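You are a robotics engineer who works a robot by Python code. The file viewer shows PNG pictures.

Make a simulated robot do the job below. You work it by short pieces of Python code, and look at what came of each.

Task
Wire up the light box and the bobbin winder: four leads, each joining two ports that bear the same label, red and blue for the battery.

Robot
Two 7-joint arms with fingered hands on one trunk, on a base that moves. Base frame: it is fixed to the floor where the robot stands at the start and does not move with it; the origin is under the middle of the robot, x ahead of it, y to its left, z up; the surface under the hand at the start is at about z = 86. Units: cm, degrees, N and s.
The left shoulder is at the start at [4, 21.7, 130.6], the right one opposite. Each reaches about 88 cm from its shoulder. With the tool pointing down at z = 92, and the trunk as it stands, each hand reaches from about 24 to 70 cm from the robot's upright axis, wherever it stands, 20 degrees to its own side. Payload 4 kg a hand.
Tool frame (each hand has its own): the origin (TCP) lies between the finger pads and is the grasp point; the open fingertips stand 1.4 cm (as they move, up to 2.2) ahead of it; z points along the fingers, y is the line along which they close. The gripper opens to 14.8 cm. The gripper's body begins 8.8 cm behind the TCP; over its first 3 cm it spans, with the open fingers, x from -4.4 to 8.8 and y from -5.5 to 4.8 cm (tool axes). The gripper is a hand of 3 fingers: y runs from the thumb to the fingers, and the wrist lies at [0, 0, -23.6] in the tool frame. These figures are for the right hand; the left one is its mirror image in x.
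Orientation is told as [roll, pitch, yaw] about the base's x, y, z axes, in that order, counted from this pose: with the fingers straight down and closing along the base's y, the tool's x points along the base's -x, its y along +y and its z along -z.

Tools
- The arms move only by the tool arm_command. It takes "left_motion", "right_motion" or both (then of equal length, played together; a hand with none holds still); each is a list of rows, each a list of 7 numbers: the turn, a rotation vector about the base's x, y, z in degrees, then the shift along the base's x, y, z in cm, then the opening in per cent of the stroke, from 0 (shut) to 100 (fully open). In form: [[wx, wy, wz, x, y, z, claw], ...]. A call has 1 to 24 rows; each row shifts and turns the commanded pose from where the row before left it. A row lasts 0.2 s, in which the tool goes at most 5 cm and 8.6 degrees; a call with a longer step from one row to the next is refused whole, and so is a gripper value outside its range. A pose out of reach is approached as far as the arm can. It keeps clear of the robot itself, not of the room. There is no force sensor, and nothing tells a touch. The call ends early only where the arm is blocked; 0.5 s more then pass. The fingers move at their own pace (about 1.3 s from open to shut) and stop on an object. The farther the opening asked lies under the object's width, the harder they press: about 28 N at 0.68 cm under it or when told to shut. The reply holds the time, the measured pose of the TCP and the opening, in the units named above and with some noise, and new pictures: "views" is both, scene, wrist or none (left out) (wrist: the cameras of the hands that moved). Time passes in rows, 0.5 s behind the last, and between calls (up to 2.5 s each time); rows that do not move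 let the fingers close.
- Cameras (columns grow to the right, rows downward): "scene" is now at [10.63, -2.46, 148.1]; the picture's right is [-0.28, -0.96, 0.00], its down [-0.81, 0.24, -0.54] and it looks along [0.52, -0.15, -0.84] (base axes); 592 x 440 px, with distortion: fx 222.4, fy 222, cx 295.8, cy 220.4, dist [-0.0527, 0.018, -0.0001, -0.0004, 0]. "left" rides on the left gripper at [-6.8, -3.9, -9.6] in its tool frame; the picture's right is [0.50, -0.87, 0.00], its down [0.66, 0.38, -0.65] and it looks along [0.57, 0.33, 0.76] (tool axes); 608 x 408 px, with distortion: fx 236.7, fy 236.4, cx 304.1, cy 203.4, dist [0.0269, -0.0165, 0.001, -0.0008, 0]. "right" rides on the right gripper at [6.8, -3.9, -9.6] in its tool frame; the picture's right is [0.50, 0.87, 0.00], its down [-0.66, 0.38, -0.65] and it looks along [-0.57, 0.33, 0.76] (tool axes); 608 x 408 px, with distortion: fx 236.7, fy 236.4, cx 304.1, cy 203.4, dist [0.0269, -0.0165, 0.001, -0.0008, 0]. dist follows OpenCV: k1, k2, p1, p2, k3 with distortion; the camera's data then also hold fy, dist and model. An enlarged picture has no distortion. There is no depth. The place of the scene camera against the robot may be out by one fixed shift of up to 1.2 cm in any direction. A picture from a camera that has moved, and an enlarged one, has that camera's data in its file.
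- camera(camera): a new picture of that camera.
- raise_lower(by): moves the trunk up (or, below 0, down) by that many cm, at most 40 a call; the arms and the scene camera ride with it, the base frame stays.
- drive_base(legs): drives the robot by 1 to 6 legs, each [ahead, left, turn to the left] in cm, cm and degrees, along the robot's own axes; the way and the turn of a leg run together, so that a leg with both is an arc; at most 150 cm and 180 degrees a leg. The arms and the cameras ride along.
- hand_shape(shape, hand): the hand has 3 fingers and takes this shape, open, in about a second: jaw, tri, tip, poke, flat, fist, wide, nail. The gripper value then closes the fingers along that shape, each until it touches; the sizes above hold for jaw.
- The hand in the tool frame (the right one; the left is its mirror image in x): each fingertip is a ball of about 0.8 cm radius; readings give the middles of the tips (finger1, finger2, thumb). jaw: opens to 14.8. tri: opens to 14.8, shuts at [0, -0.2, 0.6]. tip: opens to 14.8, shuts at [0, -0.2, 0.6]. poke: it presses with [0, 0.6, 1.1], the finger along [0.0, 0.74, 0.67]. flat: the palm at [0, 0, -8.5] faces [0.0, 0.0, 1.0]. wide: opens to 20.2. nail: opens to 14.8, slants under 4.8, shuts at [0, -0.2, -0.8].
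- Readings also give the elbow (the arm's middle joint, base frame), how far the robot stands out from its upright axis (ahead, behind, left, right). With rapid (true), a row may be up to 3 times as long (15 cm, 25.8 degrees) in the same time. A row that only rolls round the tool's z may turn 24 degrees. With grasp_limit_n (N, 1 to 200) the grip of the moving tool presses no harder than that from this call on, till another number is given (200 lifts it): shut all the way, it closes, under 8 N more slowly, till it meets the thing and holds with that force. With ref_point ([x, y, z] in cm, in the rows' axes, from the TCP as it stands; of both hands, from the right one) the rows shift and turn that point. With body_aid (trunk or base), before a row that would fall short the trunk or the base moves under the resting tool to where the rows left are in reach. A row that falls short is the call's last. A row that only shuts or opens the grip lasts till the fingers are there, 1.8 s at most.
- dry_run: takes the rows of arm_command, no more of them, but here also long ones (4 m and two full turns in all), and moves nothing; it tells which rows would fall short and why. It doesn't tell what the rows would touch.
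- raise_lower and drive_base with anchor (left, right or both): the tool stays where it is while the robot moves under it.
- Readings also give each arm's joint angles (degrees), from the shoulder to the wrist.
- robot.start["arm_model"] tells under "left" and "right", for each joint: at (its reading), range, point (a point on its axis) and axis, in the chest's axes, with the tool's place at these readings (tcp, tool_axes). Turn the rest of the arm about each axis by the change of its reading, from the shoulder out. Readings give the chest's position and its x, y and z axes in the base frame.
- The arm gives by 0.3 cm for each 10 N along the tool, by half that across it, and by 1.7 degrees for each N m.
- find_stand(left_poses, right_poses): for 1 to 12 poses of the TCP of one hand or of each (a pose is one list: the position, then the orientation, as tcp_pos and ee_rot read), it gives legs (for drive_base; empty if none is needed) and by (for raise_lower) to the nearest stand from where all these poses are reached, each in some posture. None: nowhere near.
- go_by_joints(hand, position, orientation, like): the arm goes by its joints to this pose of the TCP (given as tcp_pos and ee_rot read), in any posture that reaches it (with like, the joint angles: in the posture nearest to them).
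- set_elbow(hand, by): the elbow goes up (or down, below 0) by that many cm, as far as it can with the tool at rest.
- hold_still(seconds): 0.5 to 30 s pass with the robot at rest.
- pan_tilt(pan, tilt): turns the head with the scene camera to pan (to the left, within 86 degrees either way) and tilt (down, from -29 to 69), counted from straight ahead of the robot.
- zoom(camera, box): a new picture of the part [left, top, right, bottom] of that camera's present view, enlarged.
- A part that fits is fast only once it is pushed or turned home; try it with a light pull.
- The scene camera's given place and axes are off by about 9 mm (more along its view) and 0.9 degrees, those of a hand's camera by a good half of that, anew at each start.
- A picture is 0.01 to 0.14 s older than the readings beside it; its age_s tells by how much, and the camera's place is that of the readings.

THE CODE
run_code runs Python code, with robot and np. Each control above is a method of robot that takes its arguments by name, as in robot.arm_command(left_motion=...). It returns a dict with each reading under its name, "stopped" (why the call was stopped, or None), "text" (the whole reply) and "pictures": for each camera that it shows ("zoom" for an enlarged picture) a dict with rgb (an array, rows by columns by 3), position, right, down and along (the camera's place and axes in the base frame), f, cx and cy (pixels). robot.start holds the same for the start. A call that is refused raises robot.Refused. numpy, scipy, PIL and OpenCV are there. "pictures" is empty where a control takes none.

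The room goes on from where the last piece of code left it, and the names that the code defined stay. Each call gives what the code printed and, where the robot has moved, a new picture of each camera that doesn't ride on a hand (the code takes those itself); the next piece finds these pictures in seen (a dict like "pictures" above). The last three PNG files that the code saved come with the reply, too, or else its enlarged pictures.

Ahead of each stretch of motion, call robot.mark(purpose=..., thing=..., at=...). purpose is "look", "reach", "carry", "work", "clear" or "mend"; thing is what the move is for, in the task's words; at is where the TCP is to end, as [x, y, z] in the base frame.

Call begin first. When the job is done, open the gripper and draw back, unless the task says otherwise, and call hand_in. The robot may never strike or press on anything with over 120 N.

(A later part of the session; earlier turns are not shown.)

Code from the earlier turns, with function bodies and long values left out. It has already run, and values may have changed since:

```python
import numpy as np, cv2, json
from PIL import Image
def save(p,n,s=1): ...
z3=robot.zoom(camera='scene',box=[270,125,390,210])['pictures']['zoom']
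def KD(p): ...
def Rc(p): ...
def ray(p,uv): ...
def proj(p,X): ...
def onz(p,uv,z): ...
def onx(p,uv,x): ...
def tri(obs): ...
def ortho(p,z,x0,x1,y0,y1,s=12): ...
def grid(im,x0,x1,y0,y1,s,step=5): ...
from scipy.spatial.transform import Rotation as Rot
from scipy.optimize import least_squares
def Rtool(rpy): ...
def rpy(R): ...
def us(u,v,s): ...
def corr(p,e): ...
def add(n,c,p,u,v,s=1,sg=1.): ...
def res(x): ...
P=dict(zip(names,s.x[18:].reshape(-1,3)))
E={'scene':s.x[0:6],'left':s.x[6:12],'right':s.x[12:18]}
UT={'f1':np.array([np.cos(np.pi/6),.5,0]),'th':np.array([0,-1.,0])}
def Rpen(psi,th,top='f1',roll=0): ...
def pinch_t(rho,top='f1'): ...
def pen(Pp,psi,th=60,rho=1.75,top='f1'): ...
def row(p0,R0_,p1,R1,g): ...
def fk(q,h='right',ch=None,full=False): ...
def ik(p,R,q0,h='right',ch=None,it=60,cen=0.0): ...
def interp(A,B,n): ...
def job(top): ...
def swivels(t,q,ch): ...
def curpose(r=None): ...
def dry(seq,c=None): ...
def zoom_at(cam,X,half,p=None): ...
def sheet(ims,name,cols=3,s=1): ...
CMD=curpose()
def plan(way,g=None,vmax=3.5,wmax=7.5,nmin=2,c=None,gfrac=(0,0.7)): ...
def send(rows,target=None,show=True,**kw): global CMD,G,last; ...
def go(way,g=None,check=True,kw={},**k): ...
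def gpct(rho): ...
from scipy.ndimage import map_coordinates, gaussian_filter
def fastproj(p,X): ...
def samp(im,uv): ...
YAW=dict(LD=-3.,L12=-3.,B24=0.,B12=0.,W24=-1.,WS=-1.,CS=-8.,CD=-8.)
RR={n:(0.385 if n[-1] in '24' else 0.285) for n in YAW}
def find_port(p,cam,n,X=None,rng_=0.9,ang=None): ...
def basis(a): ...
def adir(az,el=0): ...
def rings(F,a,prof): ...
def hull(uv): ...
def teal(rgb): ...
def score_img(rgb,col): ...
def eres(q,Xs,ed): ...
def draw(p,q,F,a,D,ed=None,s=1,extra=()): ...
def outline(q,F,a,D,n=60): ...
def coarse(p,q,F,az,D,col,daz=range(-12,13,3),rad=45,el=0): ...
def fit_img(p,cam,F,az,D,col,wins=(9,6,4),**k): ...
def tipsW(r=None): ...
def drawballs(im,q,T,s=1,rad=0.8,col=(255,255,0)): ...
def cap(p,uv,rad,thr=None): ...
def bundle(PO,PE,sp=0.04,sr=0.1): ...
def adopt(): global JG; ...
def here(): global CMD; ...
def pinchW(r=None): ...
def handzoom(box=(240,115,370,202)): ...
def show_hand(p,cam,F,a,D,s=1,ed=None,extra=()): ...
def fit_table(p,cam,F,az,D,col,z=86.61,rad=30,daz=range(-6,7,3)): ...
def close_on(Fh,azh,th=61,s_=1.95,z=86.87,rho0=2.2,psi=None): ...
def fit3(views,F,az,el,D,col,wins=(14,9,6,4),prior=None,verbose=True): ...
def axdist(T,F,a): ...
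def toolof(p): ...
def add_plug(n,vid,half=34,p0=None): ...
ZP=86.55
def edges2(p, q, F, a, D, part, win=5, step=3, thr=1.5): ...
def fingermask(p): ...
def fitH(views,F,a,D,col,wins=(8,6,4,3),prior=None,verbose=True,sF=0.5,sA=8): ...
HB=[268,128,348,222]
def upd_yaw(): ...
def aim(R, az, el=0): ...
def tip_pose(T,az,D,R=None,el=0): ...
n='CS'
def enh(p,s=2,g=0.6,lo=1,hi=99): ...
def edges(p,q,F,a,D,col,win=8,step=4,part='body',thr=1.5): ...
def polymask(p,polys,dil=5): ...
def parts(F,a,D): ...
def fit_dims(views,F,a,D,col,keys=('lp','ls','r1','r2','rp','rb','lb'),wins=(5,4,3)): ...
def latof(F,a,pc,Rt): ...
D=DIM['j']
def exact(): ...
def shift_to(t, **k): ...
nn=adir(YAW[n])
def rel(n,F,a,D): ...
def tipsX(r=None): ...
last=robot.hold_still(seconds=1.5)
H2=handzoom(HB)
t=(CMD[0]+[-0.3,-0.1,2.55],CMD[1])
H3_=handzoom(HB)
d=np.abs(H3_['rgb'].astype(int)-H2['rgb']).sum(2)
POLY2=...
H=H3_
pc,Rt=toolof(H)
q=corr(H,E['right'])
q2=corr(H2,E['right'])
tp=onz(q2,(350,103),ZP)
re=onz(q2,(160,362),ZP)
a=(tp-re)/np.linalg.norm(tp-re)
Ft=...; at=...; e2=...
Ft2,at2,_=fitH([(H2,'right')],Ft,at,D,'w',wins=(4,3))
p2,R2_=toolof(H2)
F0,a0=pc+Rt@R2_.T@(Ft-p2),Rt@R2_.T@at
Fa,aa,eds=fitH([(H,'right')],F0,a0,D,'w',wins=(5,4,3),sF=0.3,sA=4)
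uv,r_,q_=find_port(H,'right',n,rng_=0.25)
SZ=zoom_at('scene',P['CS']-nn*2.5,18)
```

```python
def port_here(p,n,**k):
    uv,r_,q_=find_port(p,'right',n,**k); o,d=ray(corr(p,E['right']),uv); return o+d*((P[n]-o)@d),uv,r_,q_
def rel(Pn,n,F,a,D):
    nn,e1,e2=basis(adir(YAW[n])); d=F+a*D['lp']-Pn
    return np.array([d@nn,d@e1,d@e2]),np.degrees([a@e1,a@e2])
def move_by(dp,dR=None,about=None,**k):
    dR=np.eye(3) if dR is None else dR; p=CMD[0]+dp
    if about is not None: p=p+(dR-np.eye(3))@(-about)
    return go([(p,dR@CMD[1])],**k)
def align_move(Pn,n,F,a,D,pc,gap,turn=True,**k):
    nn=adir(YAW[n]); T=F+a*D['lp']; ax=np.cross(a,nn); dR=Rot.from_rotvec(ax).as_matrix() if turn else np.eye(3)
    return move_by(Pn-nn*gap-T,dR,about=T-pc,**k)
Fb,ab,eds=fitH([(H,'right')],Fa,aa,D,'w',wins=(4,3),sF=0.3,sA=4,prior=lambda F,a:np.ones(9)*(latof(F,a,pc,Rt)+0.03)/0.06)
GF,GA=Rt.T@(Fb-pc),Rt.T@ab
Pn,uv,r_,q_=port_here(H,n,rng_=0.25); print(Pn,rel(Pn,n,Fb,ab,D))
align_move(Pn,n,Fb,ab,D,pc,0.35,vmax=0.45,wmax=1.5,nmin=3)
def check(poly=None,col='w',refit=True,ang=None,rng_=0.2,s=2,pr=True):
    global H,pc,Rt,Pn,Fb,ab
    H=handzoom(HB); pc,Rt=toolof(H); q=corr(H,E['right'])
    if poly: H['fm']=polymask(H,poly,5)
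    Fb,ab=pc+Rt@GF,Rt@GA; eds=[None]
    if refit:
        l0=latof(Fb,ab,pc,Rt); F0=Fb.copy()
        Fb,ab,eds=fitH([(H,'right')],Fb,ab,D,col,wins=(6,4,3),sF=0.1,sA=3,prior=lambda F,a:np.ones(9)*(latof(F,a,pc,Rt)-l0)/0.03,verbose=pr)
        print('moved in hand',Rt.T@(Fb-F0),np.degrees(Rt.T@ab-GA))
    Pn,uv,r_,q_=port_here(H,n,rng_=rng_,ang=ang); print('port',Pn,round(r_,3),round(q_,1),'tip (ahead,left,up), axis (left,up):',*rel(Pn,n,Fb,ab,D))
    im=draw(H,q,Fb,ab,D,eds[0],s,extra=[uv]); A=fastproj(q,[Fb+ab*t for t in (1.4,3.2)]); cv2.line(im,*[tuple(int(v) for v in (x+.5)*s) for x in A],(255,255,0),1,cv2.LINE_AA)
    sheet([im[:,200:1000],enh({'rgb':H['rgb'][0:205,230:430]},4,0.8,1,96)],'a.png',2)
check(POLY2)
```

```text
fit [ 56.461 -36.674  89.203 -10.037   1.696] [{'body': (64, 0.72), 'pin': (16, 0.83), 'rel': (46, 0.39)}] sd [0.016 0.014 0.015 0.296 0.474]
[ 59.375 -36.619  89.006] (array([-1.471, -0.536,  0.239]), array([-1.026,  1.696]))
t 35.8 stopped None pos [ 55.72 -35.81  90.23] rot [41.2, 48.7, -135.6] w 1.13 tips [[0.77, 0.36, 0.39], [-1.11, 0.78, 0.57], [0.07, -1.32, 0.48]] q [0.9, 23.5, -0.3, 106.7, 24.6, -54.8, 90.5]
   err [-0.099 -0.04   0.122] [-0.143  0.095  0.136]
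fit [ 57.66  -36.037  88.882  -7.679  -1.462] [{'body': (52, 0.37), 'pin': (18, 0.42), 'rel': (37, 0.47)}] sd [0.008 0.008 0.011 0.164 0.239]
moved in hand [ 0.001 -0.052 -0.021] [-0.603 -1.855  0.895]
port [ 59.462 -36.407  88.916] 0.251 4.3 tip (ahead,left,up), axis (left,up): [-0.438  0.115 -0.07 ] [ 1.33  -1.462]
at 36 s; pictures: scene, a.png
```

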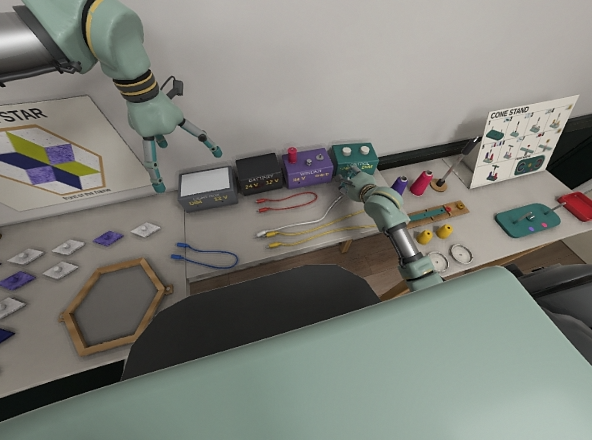

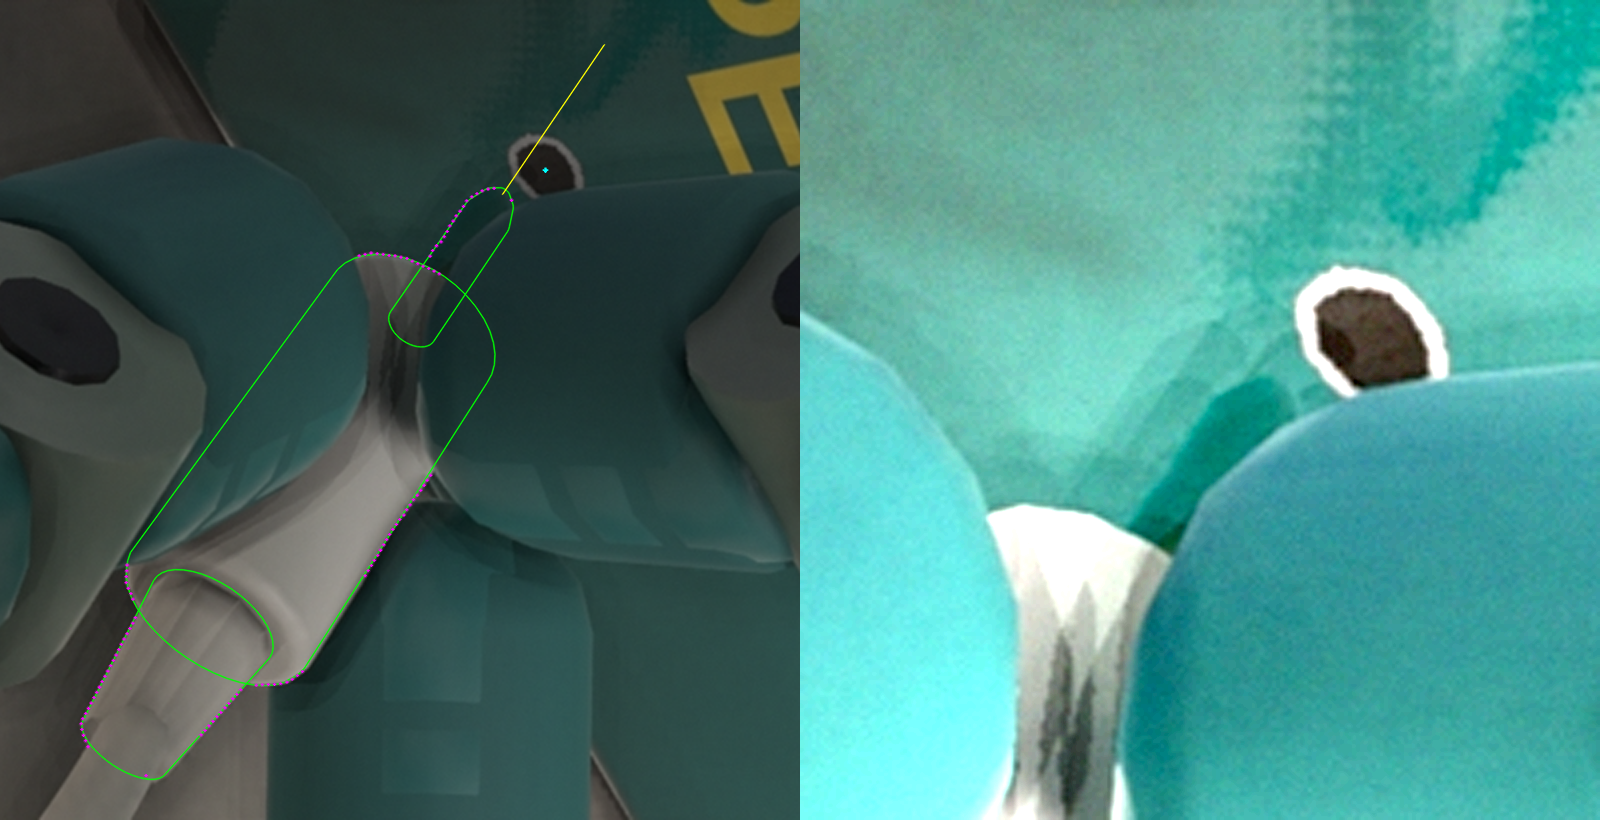

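```python
from scipy.ndimage import distance_transform_edt as edt
BOX={'LD':('LD','L12'),'L12':('LD','L12'),'B24':('B24','B12'),'B12':('B24','B12'),'W24':('W24','WS'),'WS':('W24','WS'),'CS':('CS','CD'),'CD':('CS','CD')}
def yel(rgb,sg=0.5):
    f=gaussian_filter(rgb.astype(float),(sg,sg,0)); return f[...,0]-f[...,2]   # letters: red well over blue
def lum(rgb,sg=0.5): return gaussian_filter(rgb.astype(float)@[.3,.59,.11],sg)
FS=60.; FU=(-4.,12.); FV=(-1.,4.)
def face_axes(n):
    nn,e1,e2=basis(adir(YAW[n])); return P[BOX[n][0]].copy(),-e1,e2,nn    # origin: left port; u to the right, v up
REF={}
def make_ref(n,p):
    q=corr(p,E['scene']); O_,eu,ev,nn=face_axes(n); pts={}
    for k in BOX[n]:
        uv,r_,q_=find_port(p,'scene',k,rng_=0.25); o,d=ray(q,uv); X=o+d*((O_-o)@nn)/(d@nn); pts[k]=np.array([(X-O_)@eu,(X-O_)@ev])
    U,V=np.meshgrid(np.arange(*FU,1/FS),np.arange(*FV,1/FS)); X=O_+U[...,None]*eu+V[...,None]*ev
    uv=fastproj(q,X.reshape(-1,3)).reshape(*U.shape,2).astype(np.float32); T=cv2.remap(p['rgb'],uv[...,0],uv[...,1],cv2.INTER_CUBIC)
    Y=yel(T,1.); core=Y>np.percentile(Y,99)*0.55; L=lum(T,1.); near=cv2.dilate(core.astype(np.uint8),np.ones((9,9),np.uint8))>0
    th=(np.percentile(L[core],70)+np.median(L))/2; m=(L>th)&near&(V>0.7)
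    REF[BOX[n][0]]=dict(sd=gaussian_filter(edt(~m)-edt(m),1.)/FS,pts=pts,T=T,m=m); print(n,pts)
SF={'CS':z3}
for k in ('LD','B24','W24'):
    SF[k]=zoom_at('scene',(P[BOX[k][0]]+P[BOX[k][1]])/2+[0,0,1],20)
for k,p in SF.items(): make_ref(k,p)
sheet([np.r_[r['T'][::-1],np.repeat(r['m'][::-1,:,None]*255,3,2).astype(np.uint8)] for r in REF.values()],'a.png',2,0.8)
def letter_pts(p):
    Y=yel(p['rgb'],0.7); L=lum(p['rgb'],0.7); core=Y>max(35,np.percentile(Y,99.5)*0.6)
    core&=(p['rgb'][...,1].astype(int)>p['rgb'][...,0]*0.6)
    cs,_=cv2.findContours(core.astype(np.uint8),cv2.RETR_LIST,cv2.CHAIN_APPROX_NONE); x=np.concatenate([c[:,0] for c in cs if len(c)>12]).astype(float)[::2]
    gy,gx=np.gradient(gaussian_filter(L,0.7)); g=np.c_[samp(gx,x),samp(gy,x)]; g/=np.linalg.norm(g,axis=1)[:,None]+1e-9
    ts=np.arange(-3,3.01,.25); pr=samp(L,x[:,None]+g[:,None]*ts[None,:,None]); gr=np.gradient(pr,axis=1); w=np.clip(gr-gr.max(1,keepdims=True)*.5,0,None)
    return x+g*((w@ts)/(w.sum(1)+1e-9))[:,None]
def locate(n,ports=(),p=None,show=None):
    # shift of the box against the hand camera's given pose; returns the port as seen from that pose
    O_,eu,ev,nn=face_axes(n); ref=REF[BOX[n][0]]
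    if p is None: p=robot.zoom(camera='right',box=[255,20,455,250])['pictures']['zoom']
    q=corr(p,E['right']); x=letter_pts(p); Rq=np.array([q['right'],q['down'],q['along']])
    d=np.c_[(x-[q['cx'],q['cy']])/q['f'],np.ones(len(x))]@Rq; o=q['position']
    def back(s_,d,dy=0):
        Rz=Rot.from_rotvec([0,0,np.radians(dy)]).as_matrix(); c=P[n]+s_; O2=c+Rz@(O_-P[n]); n2=Rz@nn
        X=o+d*(((O2-o)@n2)/(d@n2))[:,None]; return np.c_[(X-O2)@(Rz@eu),(X-O2)@ev]
    sdist=lambda w:samp(ref['sd'],(w-[FU[0],FV[0]])*FS)
    pr=[(k,ray(corr(pp,E['right']),uv)[1]) for k,pp,uv in ports]
    w=back(np.zeros(3),d); ok=(w[:,0]>FU[0])&(w[:,0]<FU[1])&(w[:,1]>0.7)&(w[:,1]<FV[1]); d=d[ok]
    s0=np.zeros(3)
    if pr:
        dd=[v for k,v in pr if k==n]
        if dd: s0=o+dd[0]*((P[n]-o)@dd[0])-P[n]
    else:
        gs=np.arange(-.4,.41,.08); s0=min((eu*i+ev*j for i in gs for j in gs),key=lambda s_:np.minimum(np.abs(sdist(back(s_,d))),.1).mean())
    def rs(z):
        r=[(sdist(back(z[:3],d,z[4]))-z[3])/0.012,[z[3]/0.01,z[4]/0.05]]
        for k,v in pr: r.append(np.tile((back(z[:3],v[None],z[4])[0]-ref['pts'][k])/0.012,12))
        return np.concatenate(r)
    z=np.r_[s0,0,0]
    for fs in (5,2,1): z=least_squares(rs,z,loss='cauchy',f_scale=fs).x
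    e=sdist(back(z[:3],d,z[4]))-z[3]; Rz=Rot.from_rotvec([0,0,np.radians(z[4])]).as_matrix()
    pt=ref['pts'][n]; X=P[n]+z[:3]+Rz@(O_-P[n]+eu*pt[0]+ev*pt[1])
    print('locate',n,X,'pts',len(d),'med',np.median(np.abs(e)).round(3),'bias,yaw',z[3:],[np.round(back(z[:3],v[None],z[4])[0]-ref['pts'][k],3) for k,v in pr])
    if show:
        im=ref['T'].copy()
        for w in back(z[:3],d,z[4]): cv2.circle(im,tuple(int(v) for v in np.round((w-[FU[0],FV[0]])*FS)),0,(255,0,0),-1)
        save({'rgb':im[::-1]},show,1.8)
    return X
X1=locate('CS',show='b.png')
uv1,_,_=find_port(H,'right','CS',rng_=0.25,ang=np.linspace(-100,100,40)); uv0,_,_=find_port(H,'right','CS',rng_=0.25); print(uv0,uv1)
uv2,r_,q_=find_port(H,'right','CD',rng_=0.3); print(uv2,r_,q_)
X2=locate('CS',[('CS',H,uv0),('CD',H,uv2)])
print(Pn,rel(X1,n,Fb,ab,D),rel(X2,n,Fb,ab,D))
```

```text
CS {'CS': array([-0.026,  0.02 ]), 'CD': array([ 7.432, -0.015])}
LD {'LD': array([-0.   ,  0.014]), 'L12': array([ 8.005, -0.009])}
B24 {'B24': array([-0.001, -0.013]), 'B12': array([ 7.024, -0.01 ])}
W24 {'W24': array([ 0.021, -0.023]), 'WS': array([ 8.061, -0.029])}
locate CS [ 59.327 -36.147  88.988] pts 418 med 0.024 bias,yaw [0.015 0.634] []
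[372.255  84.483] [372.071  84.181]
[541.193 439.838] 0.28500277621619985 0.007967775528640225
locate CS [ 59.563 -36.487  88.818] pts 417 med 0.009 bias,yaw [0.018 0.242] [array([-0.001,  0.005]), array([ 0.224, -0.176])]
[ 59.462 -36.407  88.916] (array([-0.264, -0.121, -0.142]), array([ 1.33 , -1.462])) (array([-0.551,  0.178,  0.029]), array([ 1.33 , -1.462]))
at 36 s; pictures: a.png, b.png
```

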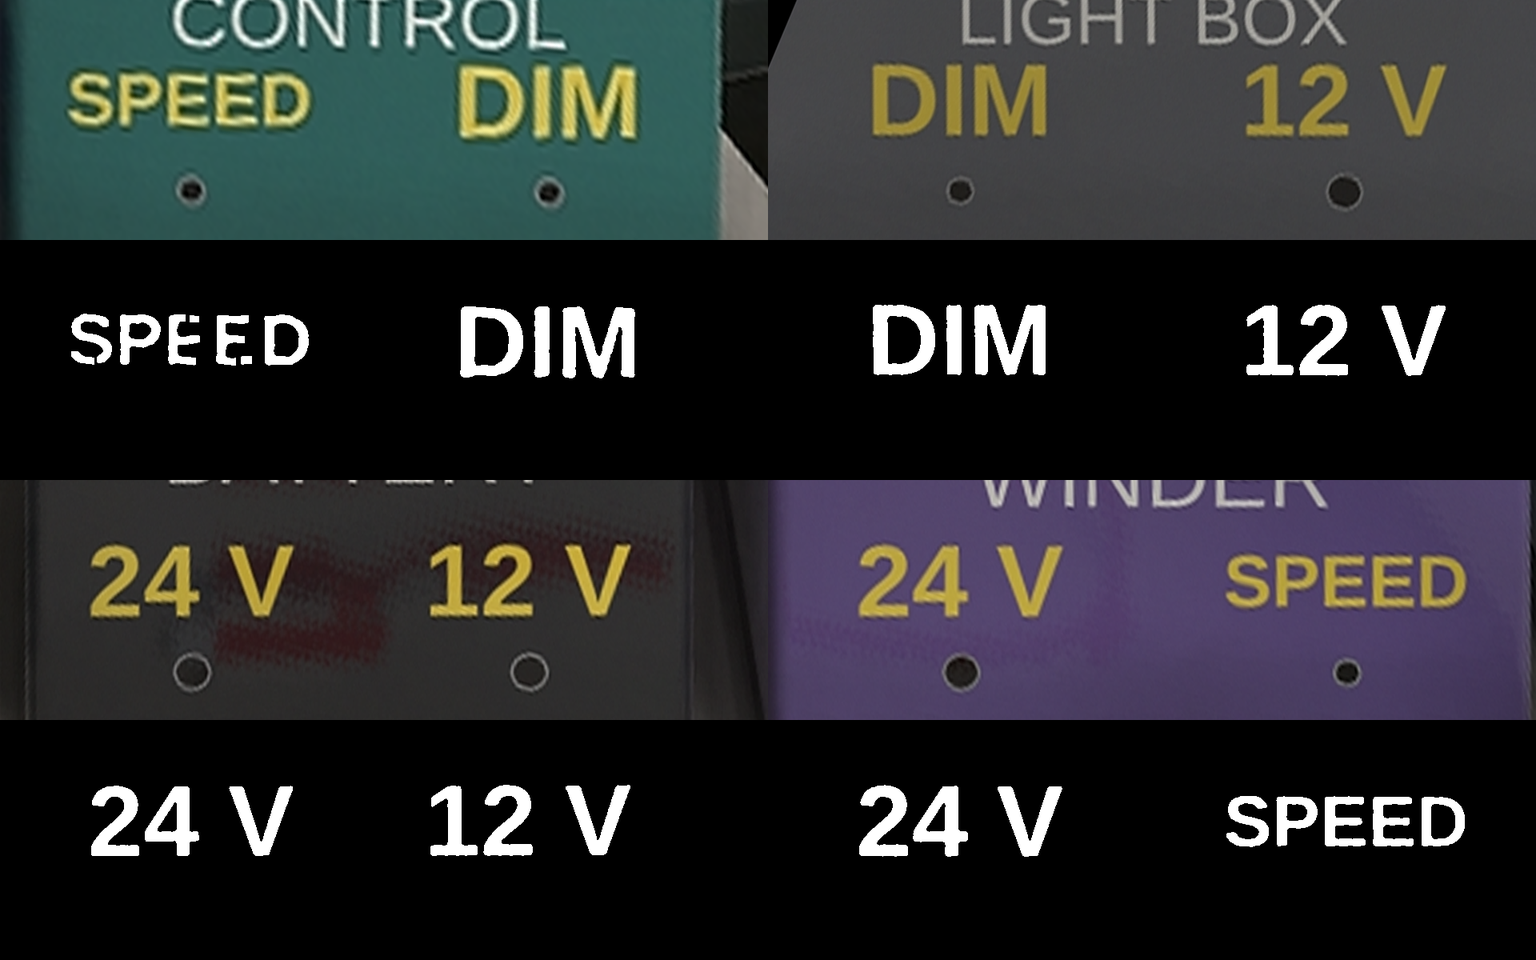

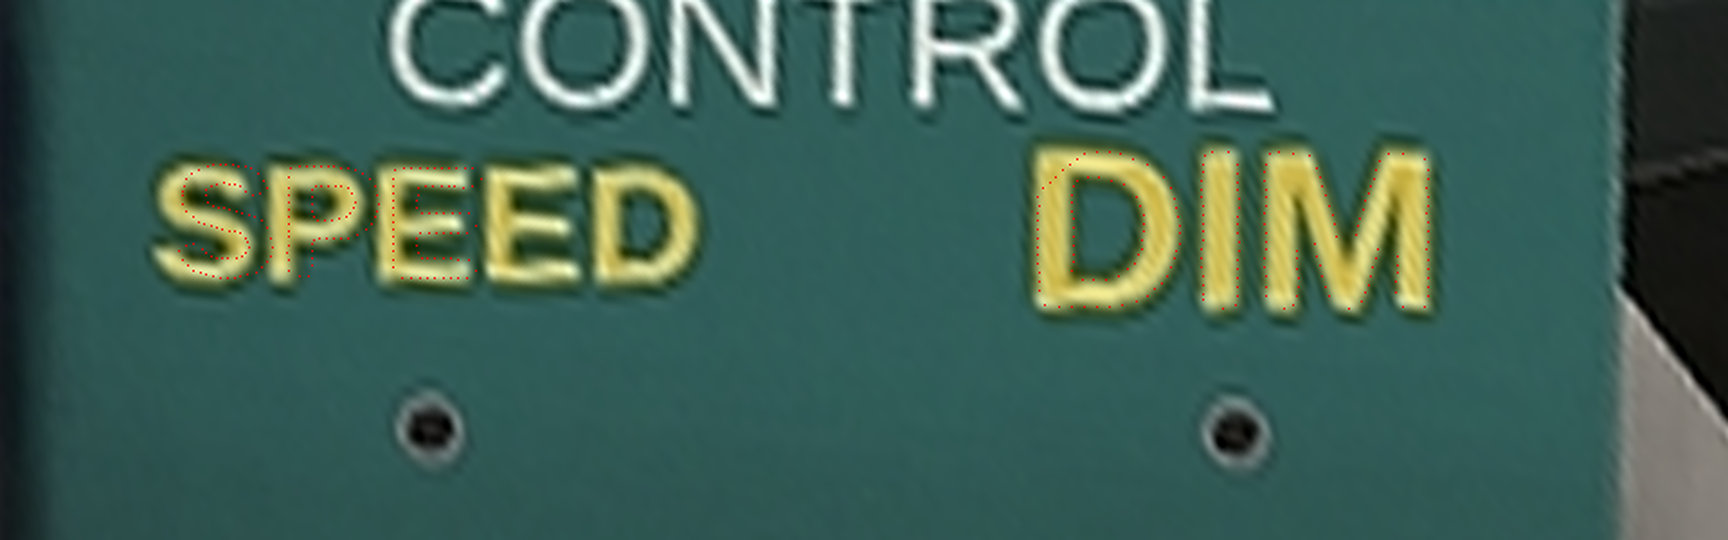

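```python
def check(poly=None,col='w',refit=True,ang=None,rng_=0.3,s=2,pr=True,uv=None):
    global H,pc,Rt,Pn,Fb,ab
    H=handzoom(HB); pc,Rt=toolof(H); q=corr(H,E['right'])
    if poly: H['fm']=polymask(H,poly,5)
    Fb,ab=pc+Rt@GF,Rt@GA; eds=[None]
    if refit:
        l0=latof(Fb,ab,pc,Rt); F0=Fb.copy()
        Fb,ab,eds=fitH([(H,'right')],Fb,ab,D,col,wins=(6,4,3),sF=0.1,sA=3,prior=lambda F,a:np.ones(9)*(latof(F,a,pc,Rt)-l0)/0.03,verbose=pr)
        print('moved in hand',Rt.T@(Fb-F0),np.degrees(Rt.T@ab-GA))
    Pn=locate2(n); print('tip (ahead,left,up), axis (left,up):',*rel(Pn,n,Fb,ab,D))
    nn,e1,e2=basis(adir(YAW[n])); im=draw(H,q,Fb,ab,D,eds[0],s,extra=fastproj(q,Pn))
    cv2.polylines(im,[np.round(((fastproj(q,rings(Pn,nn,[(0,RR[n])]))+.5)*s-.5)*8).astype(np.int32)],True,(0,255,255),1,cv2.LINE_AA,3)
    A=fastproj(q,[Fb+ab*t for t in (D['lp'],3.2)]); cv2.line(im,*[tuple(int(v) for v in (x+.5)*s) for x in A],(255,255,0),1,cv2.LINE_AA)
    sheet([im[:,200:1000],enh({'rgb':H['rgb'][0:205,230:430]},4,0.8,1,96)],'a.png',2)
RR={k:(0.35 if k[-1] in '24' else 0.258) for k in YAW}
def locate2(n,p=None,show=None,rng_=0.5):
    O_,eu,ev,nn=face_axes(n); ref=REF[BOX[n][0]]
    if p is None: p=robot.zoom(camera='right',box=[255,20,455,290])['pictures']['zoom']
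    q=corr(p,E['right']); x=letter_pts(p); Rq=np.array([q['right'],q['down'],q['along']])
    d=np.c_[(x-[q['cx'],q['cy']])/q['f'],np.ones(len(x))]@Rq; o=q['position']
    def back(s_,d,dy=0):
        Rz=Rot.from_rotvec([0,0,np.radians(dy)]).as_matrix(); c=P[n]+s_; O2=c+Rz@(O_-P[n]); n2=Rz@nn
        X=o+d*(((O2-o)@n2)/(d@n2))[:,None]; return np.c_[(X-O2)@(Rz@eu),(X-O2)@ev]
    sdist=lambda w:samp(ref['sd'],(w-[FU[0],FV[0]])*FS)
    w=back(np.zeros(3),d); ok=(w[:,0]>FU[0])&(w[:,0]<FU[1])&(w[:,1]>0.6)&(w[:,1]<3.1); d=d[ok]
    dr=P[n]-o; dr/=np.linalg.norm(dr); gs=np.arange(-rng_,rng_+.01,.05); best=(9,None)
    for t in np.arange(-.45,.46,.15):
        w=back(dr*t,d[::3]); sh=np.stack(np.meshgrid(gs,gs),-1).reshape(-1,1,2); c=np.minimum(np.abs(sdist(w[None]-sh)),.08).mean(1); k=c.argmin()
        if c[k]<best[0]: best=(c[k],dr*t+eu*sh[k,0,0]+ev*sh[k,0,1])
    rs=lambda z:np.r_[(sdist(back(z[:3],d,z[4]))-z[3])/0.012,z[3]/0.01,np.ones(25)*z[4]/0.5]
    z=np.r_[best[1],0,0]
    for fs in (3,1): z=least_squares(rs,z,loss='cauchy',f_scale=fs).x
    e=sdist(back(z[:3],d,z[4]))-z[3]; Rz=Rot.from_rotvec([0,0,np.radians(z[4])]).as_matrix()
    pt=ref['pts'][n]; X=P[n]+z[:3]+Rz@(O_-P[n]+eu*pt[0]+ev*pt[1])
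    print('locate',n,X,'pts',len(d),'med',np.median(np.abs(e)).round(3),'bias,yaw',z[3:])
    if show:
        im=ref['T'].copy()
        for w in back(z[:3],d,z[4]): cv2.circle(im,tuple(int(v) for v in np.round((w-[FU[0],FV[0]])*FS)),0,(255,0,0),-1)
        save({'rgb':im[::-1]},show,1.8)
    return X
X3=locate2('CS'); print(rel(X3,n,Fb,ab,D), fastproj(corr(H,E['right']),X3), uv0)
GF,GA=Rt.T@(Fb-pc),Rt.T@ab
o,d=ray(corr(H,E['right']),uv0); Pn=o+d*((X3-o)@d)
align_move(Pn,n,Fb,ab,D,pc,0.15,turn=False,vmax=0.25,nmin=2)
check(POLY2)
```

```text
locate CS [ 59.566 -36.484  88.815] pts 346 med 0.009 bias,yaw [0.02  0.254]
(array([-0.553,  0.175,  0.031]), array([ 1.33 , -1.462])) [[371.816  84.336]] [372.255  84.483]
t 36.4 stopped None pos [ 56.07 -36.01  90.22] rot [41.1, 48.7, -135.6] w 1.13 tips [[0.77, 0.36, 0.39], [-1.11, 0.78, 0.57], [0.07, -1.32, 0.48]] q [1.4, 23.8, -0.5, 106.0, 25.0, -54.6, 90.3]
   err [-0.12   0.001  0.138] [-0.096  0.141  0.211]
fit [ 57.81  -36.422  88.955  -7.677  -1.842] [{'body': (68, 0.55), 'pin': (21, 0.4), 'rel': (46, 0.61)}] sd [0.009 0.008 0.011 0.148 0.212]
moved in hand [ 0.003 -0.004 -0.012] [-0.229 -0.047  0.115]
locate CS [ 59.373 -36.693  88.85 ] pts 348 med 0.009 bias,yaw [0.02  0.072]
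tip (ahead,left,up), axis (left,up): [-0.188  0.055  0.06 ] [ 1.332 -1.842]
at 36 s; pictures: scene, a.png
```

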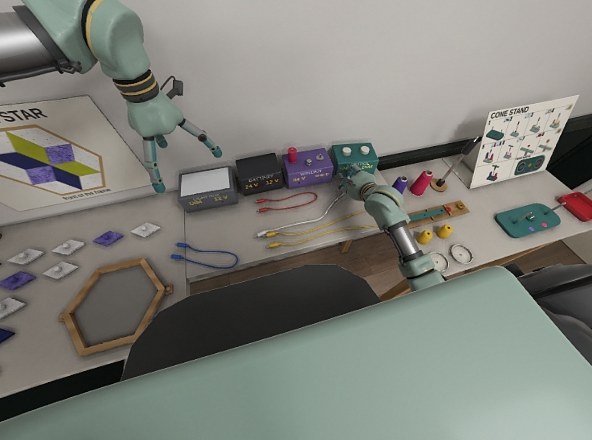

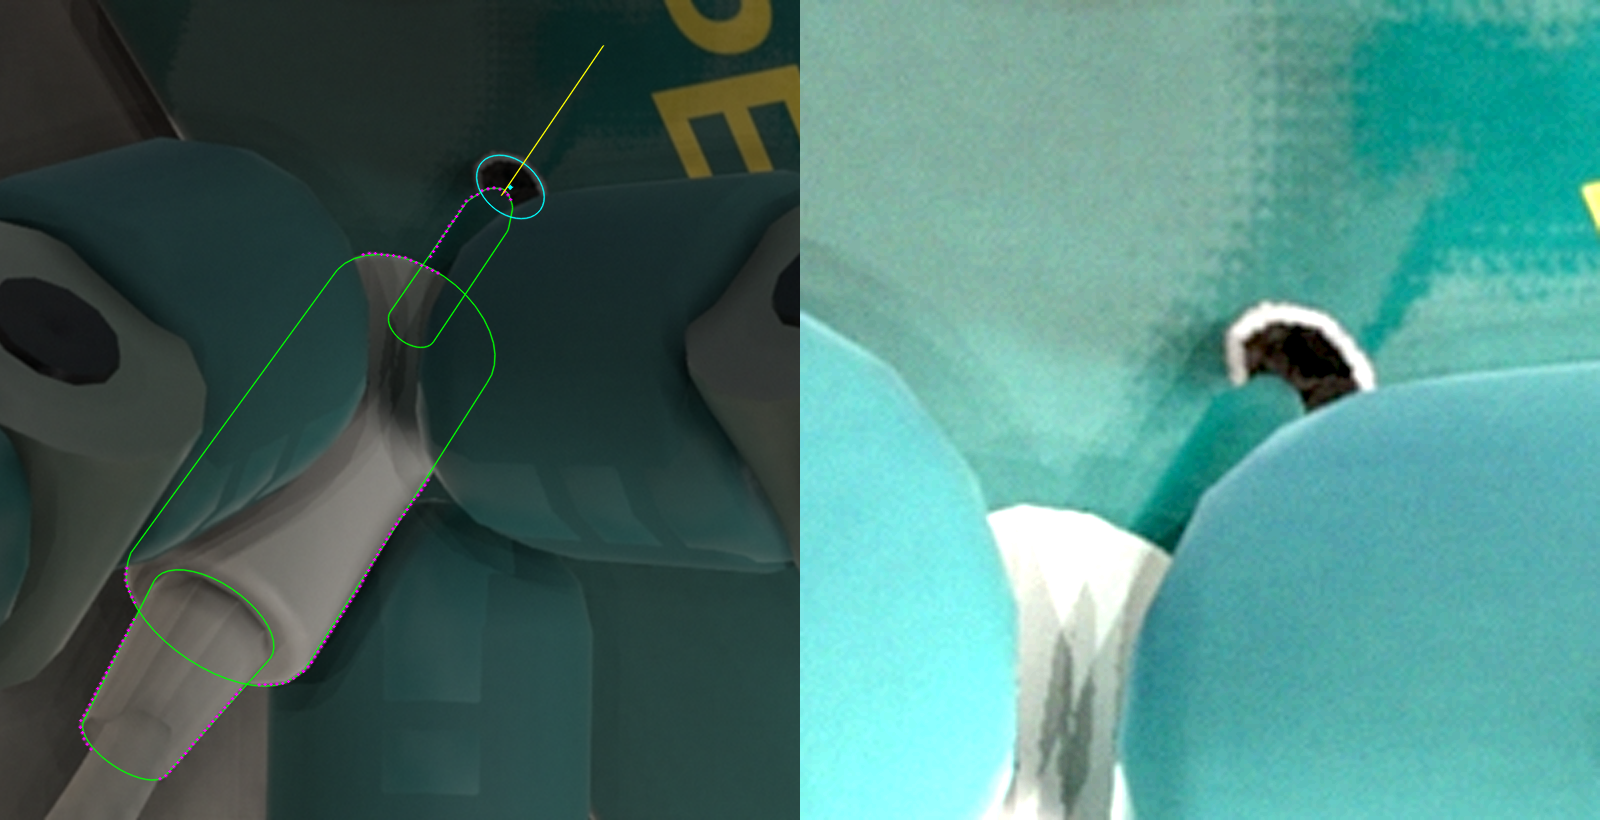

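```python
nn,e1,e2=basis(adir(YAW[n])); GF,GA=Rt.T@(Fb-pc),Rt.T@ab
robot.mark(purpose='work',thing='white lead into the control box SPEED port',at=[float(v) for v in CMD[0]+nn*1.6])
move_by(nn*0.6-e1*0.04-e2*0.04,vmax=0.2,nmin=3)
check(POLY2)
```

```text
t 38.2 stopped None pos [ 56.58 -36.11  90.03] rot [41.1, 48.7, -135.6] w 1.13 tips [[0.63, 0.4, 0.36], [-1.07, 0.67, 0.57], [0.07, -1.32, 0.48]] q [2.6, 23.8, -0.8, 104.5, 25.2, -54.3, 89.9]
   err [-0.197  0.034 -0.012] [-0.096  0.141  0.211]
fit [ 58.462 -36.464  88.885  -7.629  -0.154] [{'body': (67, 0.49), 'pin': (11, 1.35), 'rel': (42, 0.51)}] sd [0.009 0.009 0.011 0.251 0.367]
moved in hand [-0.033 -0.029 -0.057] [ 1.372  0.62  -0.819]
locate CS [ 59.444 -36.6    88.855] pts 298 med 0.008 bias,yaw [ 0.019 -0.003]
tip (ahead,left,up), axis (left,up): [0.409 0.015 0.026] [ 1.381 -0.154]
at 38 s; pictures: scene, a.png
```

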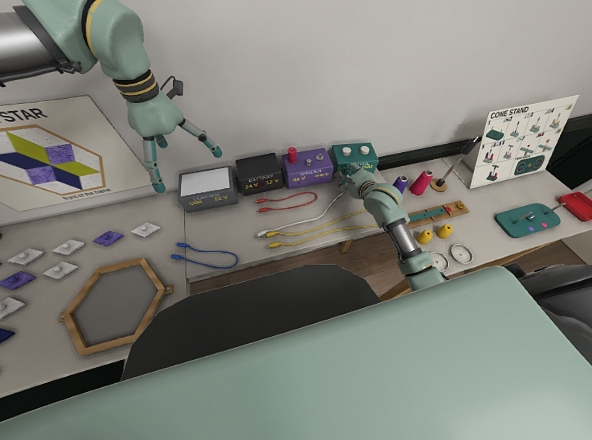

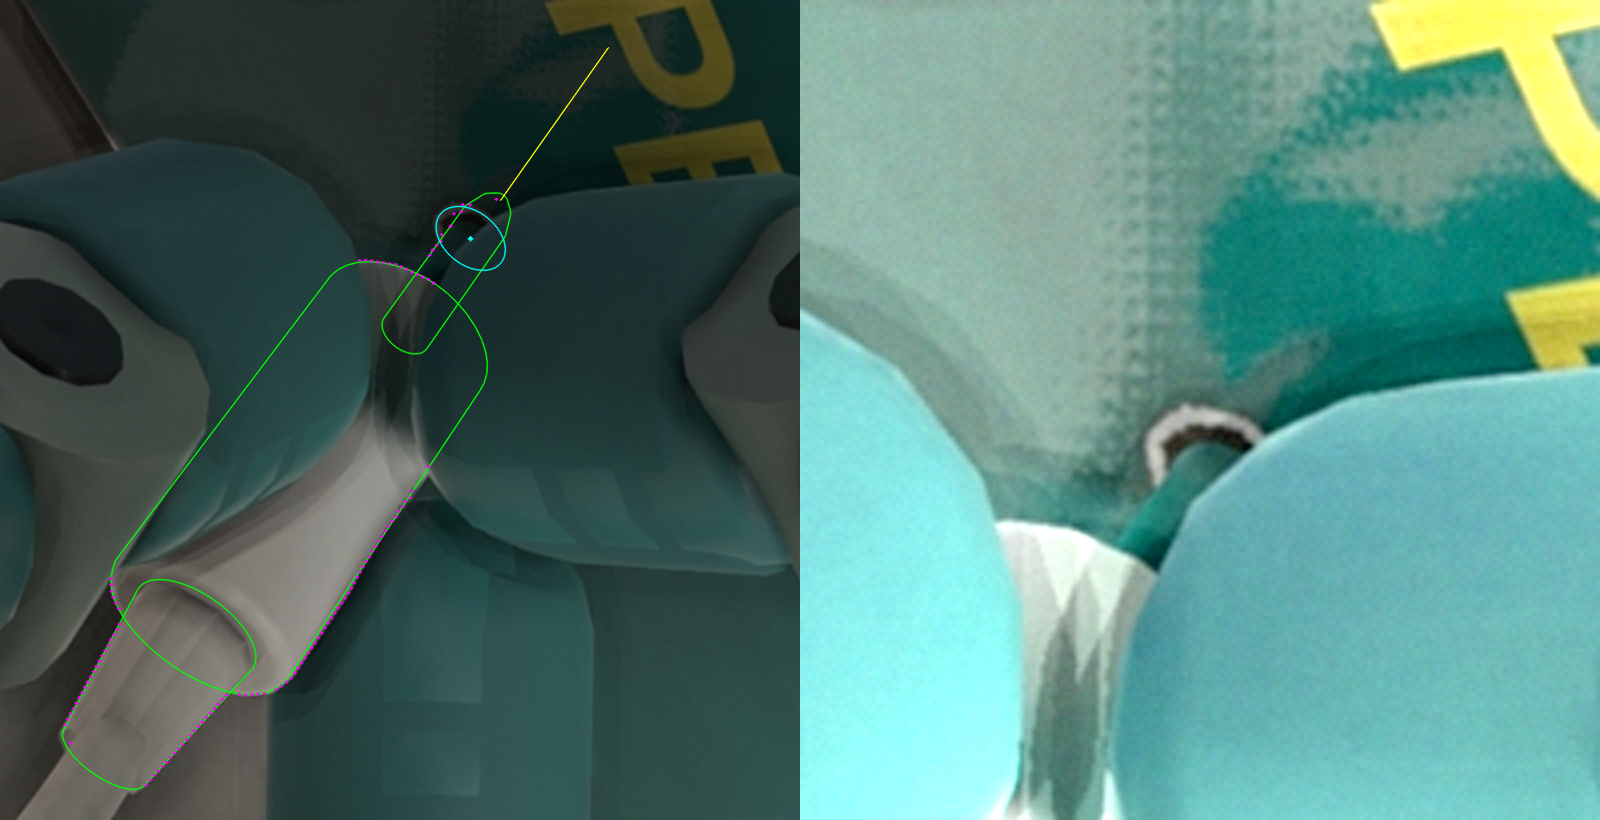

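```python
GF,GA=Rt.T@(Fb-pc),Rt.T@ab
move_by(nn*0.6-e2*0.08,vmax=0.2,nmin=3)
check(POLY2)
```

```text
t 40.1 stopped None pos [ 57.22 -36.25  90.19] rot [41.1, 48.7, -135.6] w 0.98 tips [[0.38, 0.17, 0.2], [-1.01, 0.71, 0.57], [0.1, -1.17, 0.54]] q [3.4, 23.8, -1.0, 103.5, 25.3, -54.0, 89.6]
   err [-0.149 -0.012  0.228] [-0.096  0.141  0.211]
fit [ 58.732 -36.579  88.959  -7.597   1.018] [{'body': (47, 0.61), 'pin': (11, 0.94), 'rel': (45, 0.41)}] sd [0.009 0.009 0.011 0.176 0.267]
moved in hand [ 0.007  0.003 -0.131] [ 0.857  0.486 -0.576]
locate CS [ 59.37  -36.669  88.893] pts 288 med 0.009 bias,yaw [ 0.019 -0.007]
tip (ahead,left,up), axis (left,up): [0.755 0.024 0.091] [1.412 1.018]
at 40 s; pictures: scene, a.png
```

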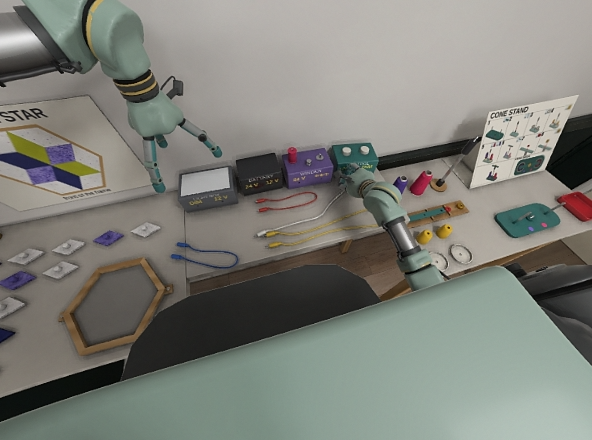

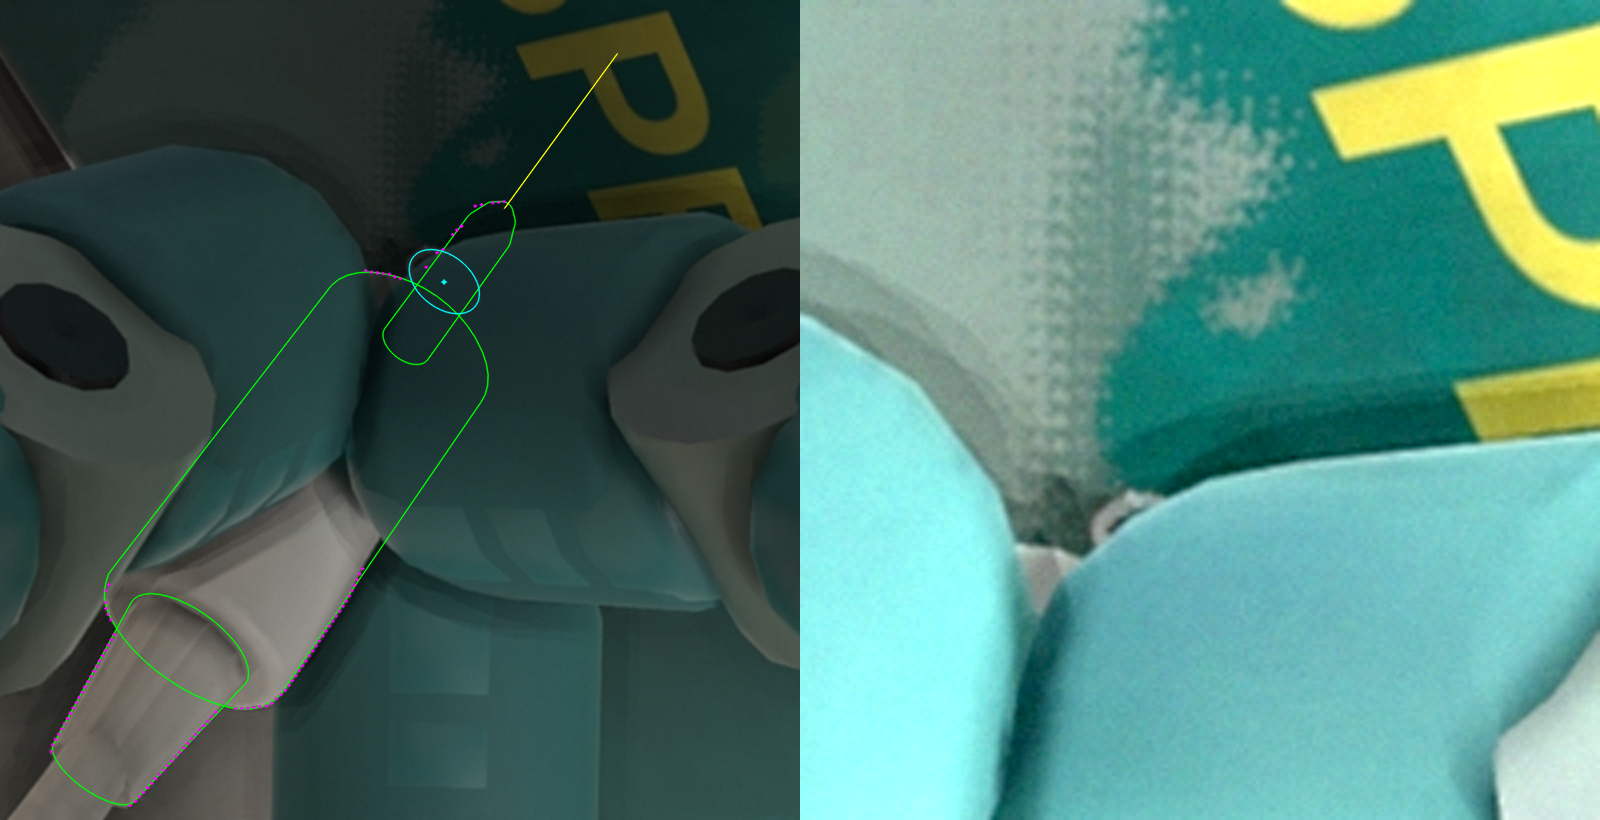

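```python
def rel_move(t,**k):
    # t: wanted tool pose in the frame of the last hand picture (pc,Rt)
    return go([(CMD[0]+t[0]-pc,t[1]@Rt.T@CMD[1])],**k)
def wrap_pose(F,n,s_=1.8,th=70,u0=0.0):
    R=Rpen(YAW[n],th); return F-adir(YAW[n])*s_-R@(np.array([0,0,.6])+UT['f1']*u0),R
print('theta now',np.degrees(np.arccos(-Rt[2,2])))
Fin=Fb.copy(); t=wrap_pose(Fin,n); print(t[0]-pc)
robot.mark(purpose='work',thing='white lead into the control box SPEED port',at=[float(v) for v in CMD[0]+t[0]-pc])
tg=(CMD[0]+t[0]-pc,t[1]@Rt.T@CMD[1]); rows,ps=plan([tg],g=gpct(1.95),vmax=0.4,wmax=4,gfrac=(-1,0))
rows=[[0,0,0,0,0,0,gpct(1.95)]]+rows; print(robot.dry_run(right_motion=rows)['text'])
send(rows,tg)
H=handzoom((250,115,370,235)); pc,Rt=toolof(H); Pn=locate2(n); q=corr(H,E['right'])
F0=Pn-nn*0.65
Image.fromarray(drawballs(draw(H,q,F0,nn,D,None,2),q,np.array(last['right_fingertips'])@Rt.T+pc,2)).save('a.png')
```

```text
theta now 60.1154535737893
[-0.658  0.176 -0.932]
every row is in reach
right fingertips at the last pose, as now bent (base frame): [[56.9, -36.1, 89.5], [56.7, -37.2, 88.5], [57.0, -35.1, 88.4]]
t 42.5 stopped None pos [ 56.54 -36.12  89.13] rot [54.0, 54.6, -129.5] w 2.38 tips [[1.72, 0.98, 0.57], [-1.7, 1.07, 0.57], [0.04, -2.05, 0.58]] q [-0.8, 16.1, 2.8, 100.5, 9.0, -36.1, 86.8]
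   err [-0.171 -0.058  0.101] [-0.046  0.107  0.128]
locate CS [ 59.352 -36.598  88.917] pts 298 med 0.012 bias,yaw [0.017 0.32 ]
at 43 s; pictures: scene, a.png
```

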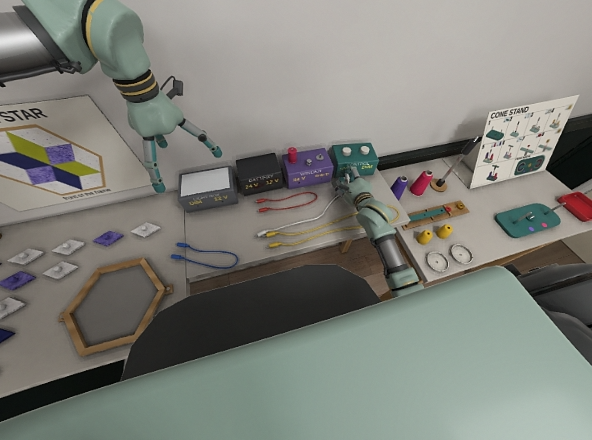

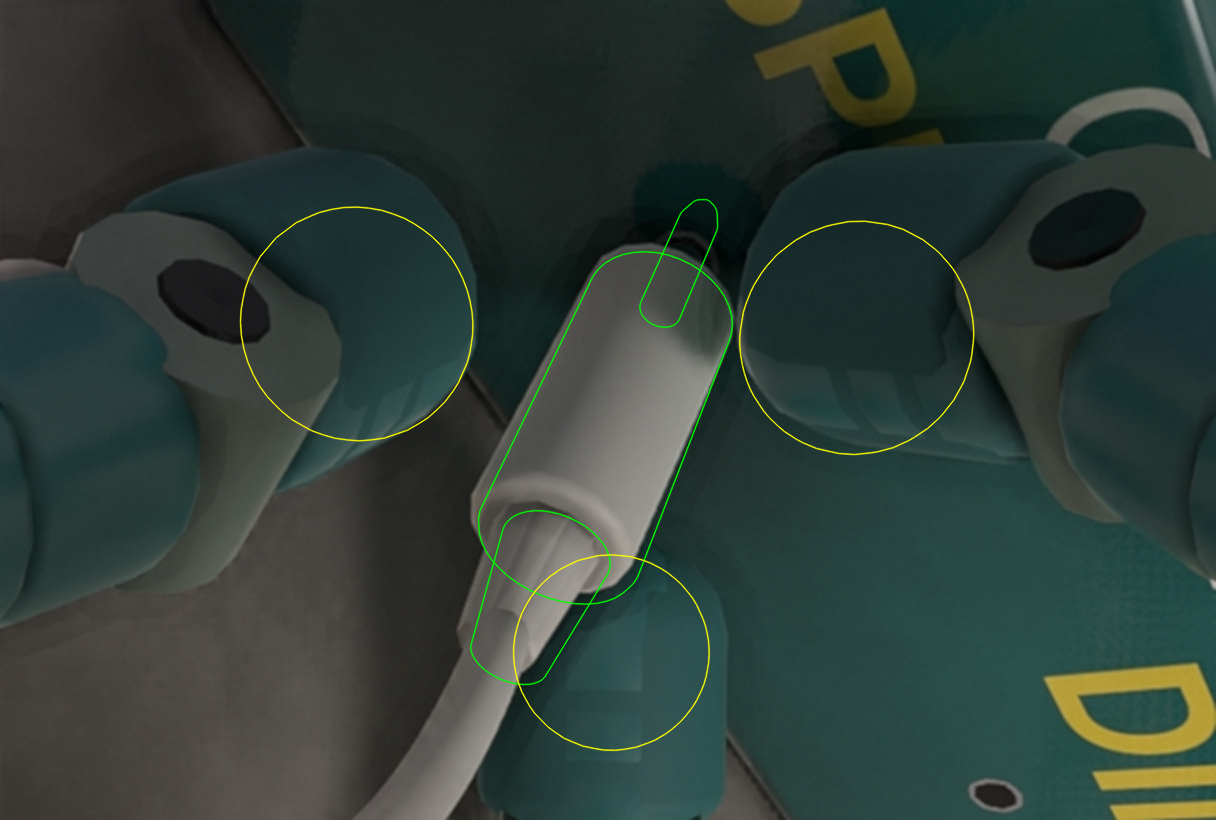

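```python
send([[0,0,0,0,0,0,0.]],CMD,grasp_limit_n=15)
Ha=handzoom(HB); Pa=locate2(n); pa=toolof(Ha)
move_by(nn*0.85,vmax=0.22,nmin=4)
Hb=handzoom(HB); Pb=locate2(n); pb=toolof(Hb)
print('hand advanced',((pb[0]-Pb)-(pa[0]-Pa))@np.array([nn,e1,e2]).T)
sheet([draw(Ha,corr(Ha,E['right']),Pa-nn*0.65,nn,D,None,2)[:,200:1000],draw(Hb,corr(Hb,E['right']),Pb,nn,D,None,2)[:,200:1000]],'a.png',2)
```

```text
t 43.9 stopped None pos [ 56.58 -36.09  89.17] rot [54.1, 54.6, -129.3] w 0.79 tips [[0.95, 0.6, 0.69], [-1.01, 0.62, 0.57], [0.05, -1.07, 0.53]] q [-0.8, 16.0, 2.9, 100.5, 8.9, -35.9, 86.7]
   err [-0.131 -0.028  0.141] [-0.083  0.062  0.246]
locate CS [ 59.388 -36.609  88.876] pts 351 med 0.012 bias,yaw [0.019 0.186]
t 45.5 stopped None pos [ 57.32 -36.2   89.21] rot [54.1, 54.6, -129.2] w 0.79 tips [[1.04, 0.51, 0.49], [-1.01, 0.62, 0.57], [0.05, -1.07, 0.53]] q [0.5, 16.2, 2.6, 99.0, 9.1, -35.6, 86.4]
   err [-0.231 -0.005  0.181] [-0.083  0.062  0.346]
locate CS [ 59.891 -36.52   88.946] pts 353 med 0.029 bias,yaw [ 0.01  -1.619]
hand advanced [ 0.396 -0.149 -0.147]
at 46 s; pictures: scene, a.png
```

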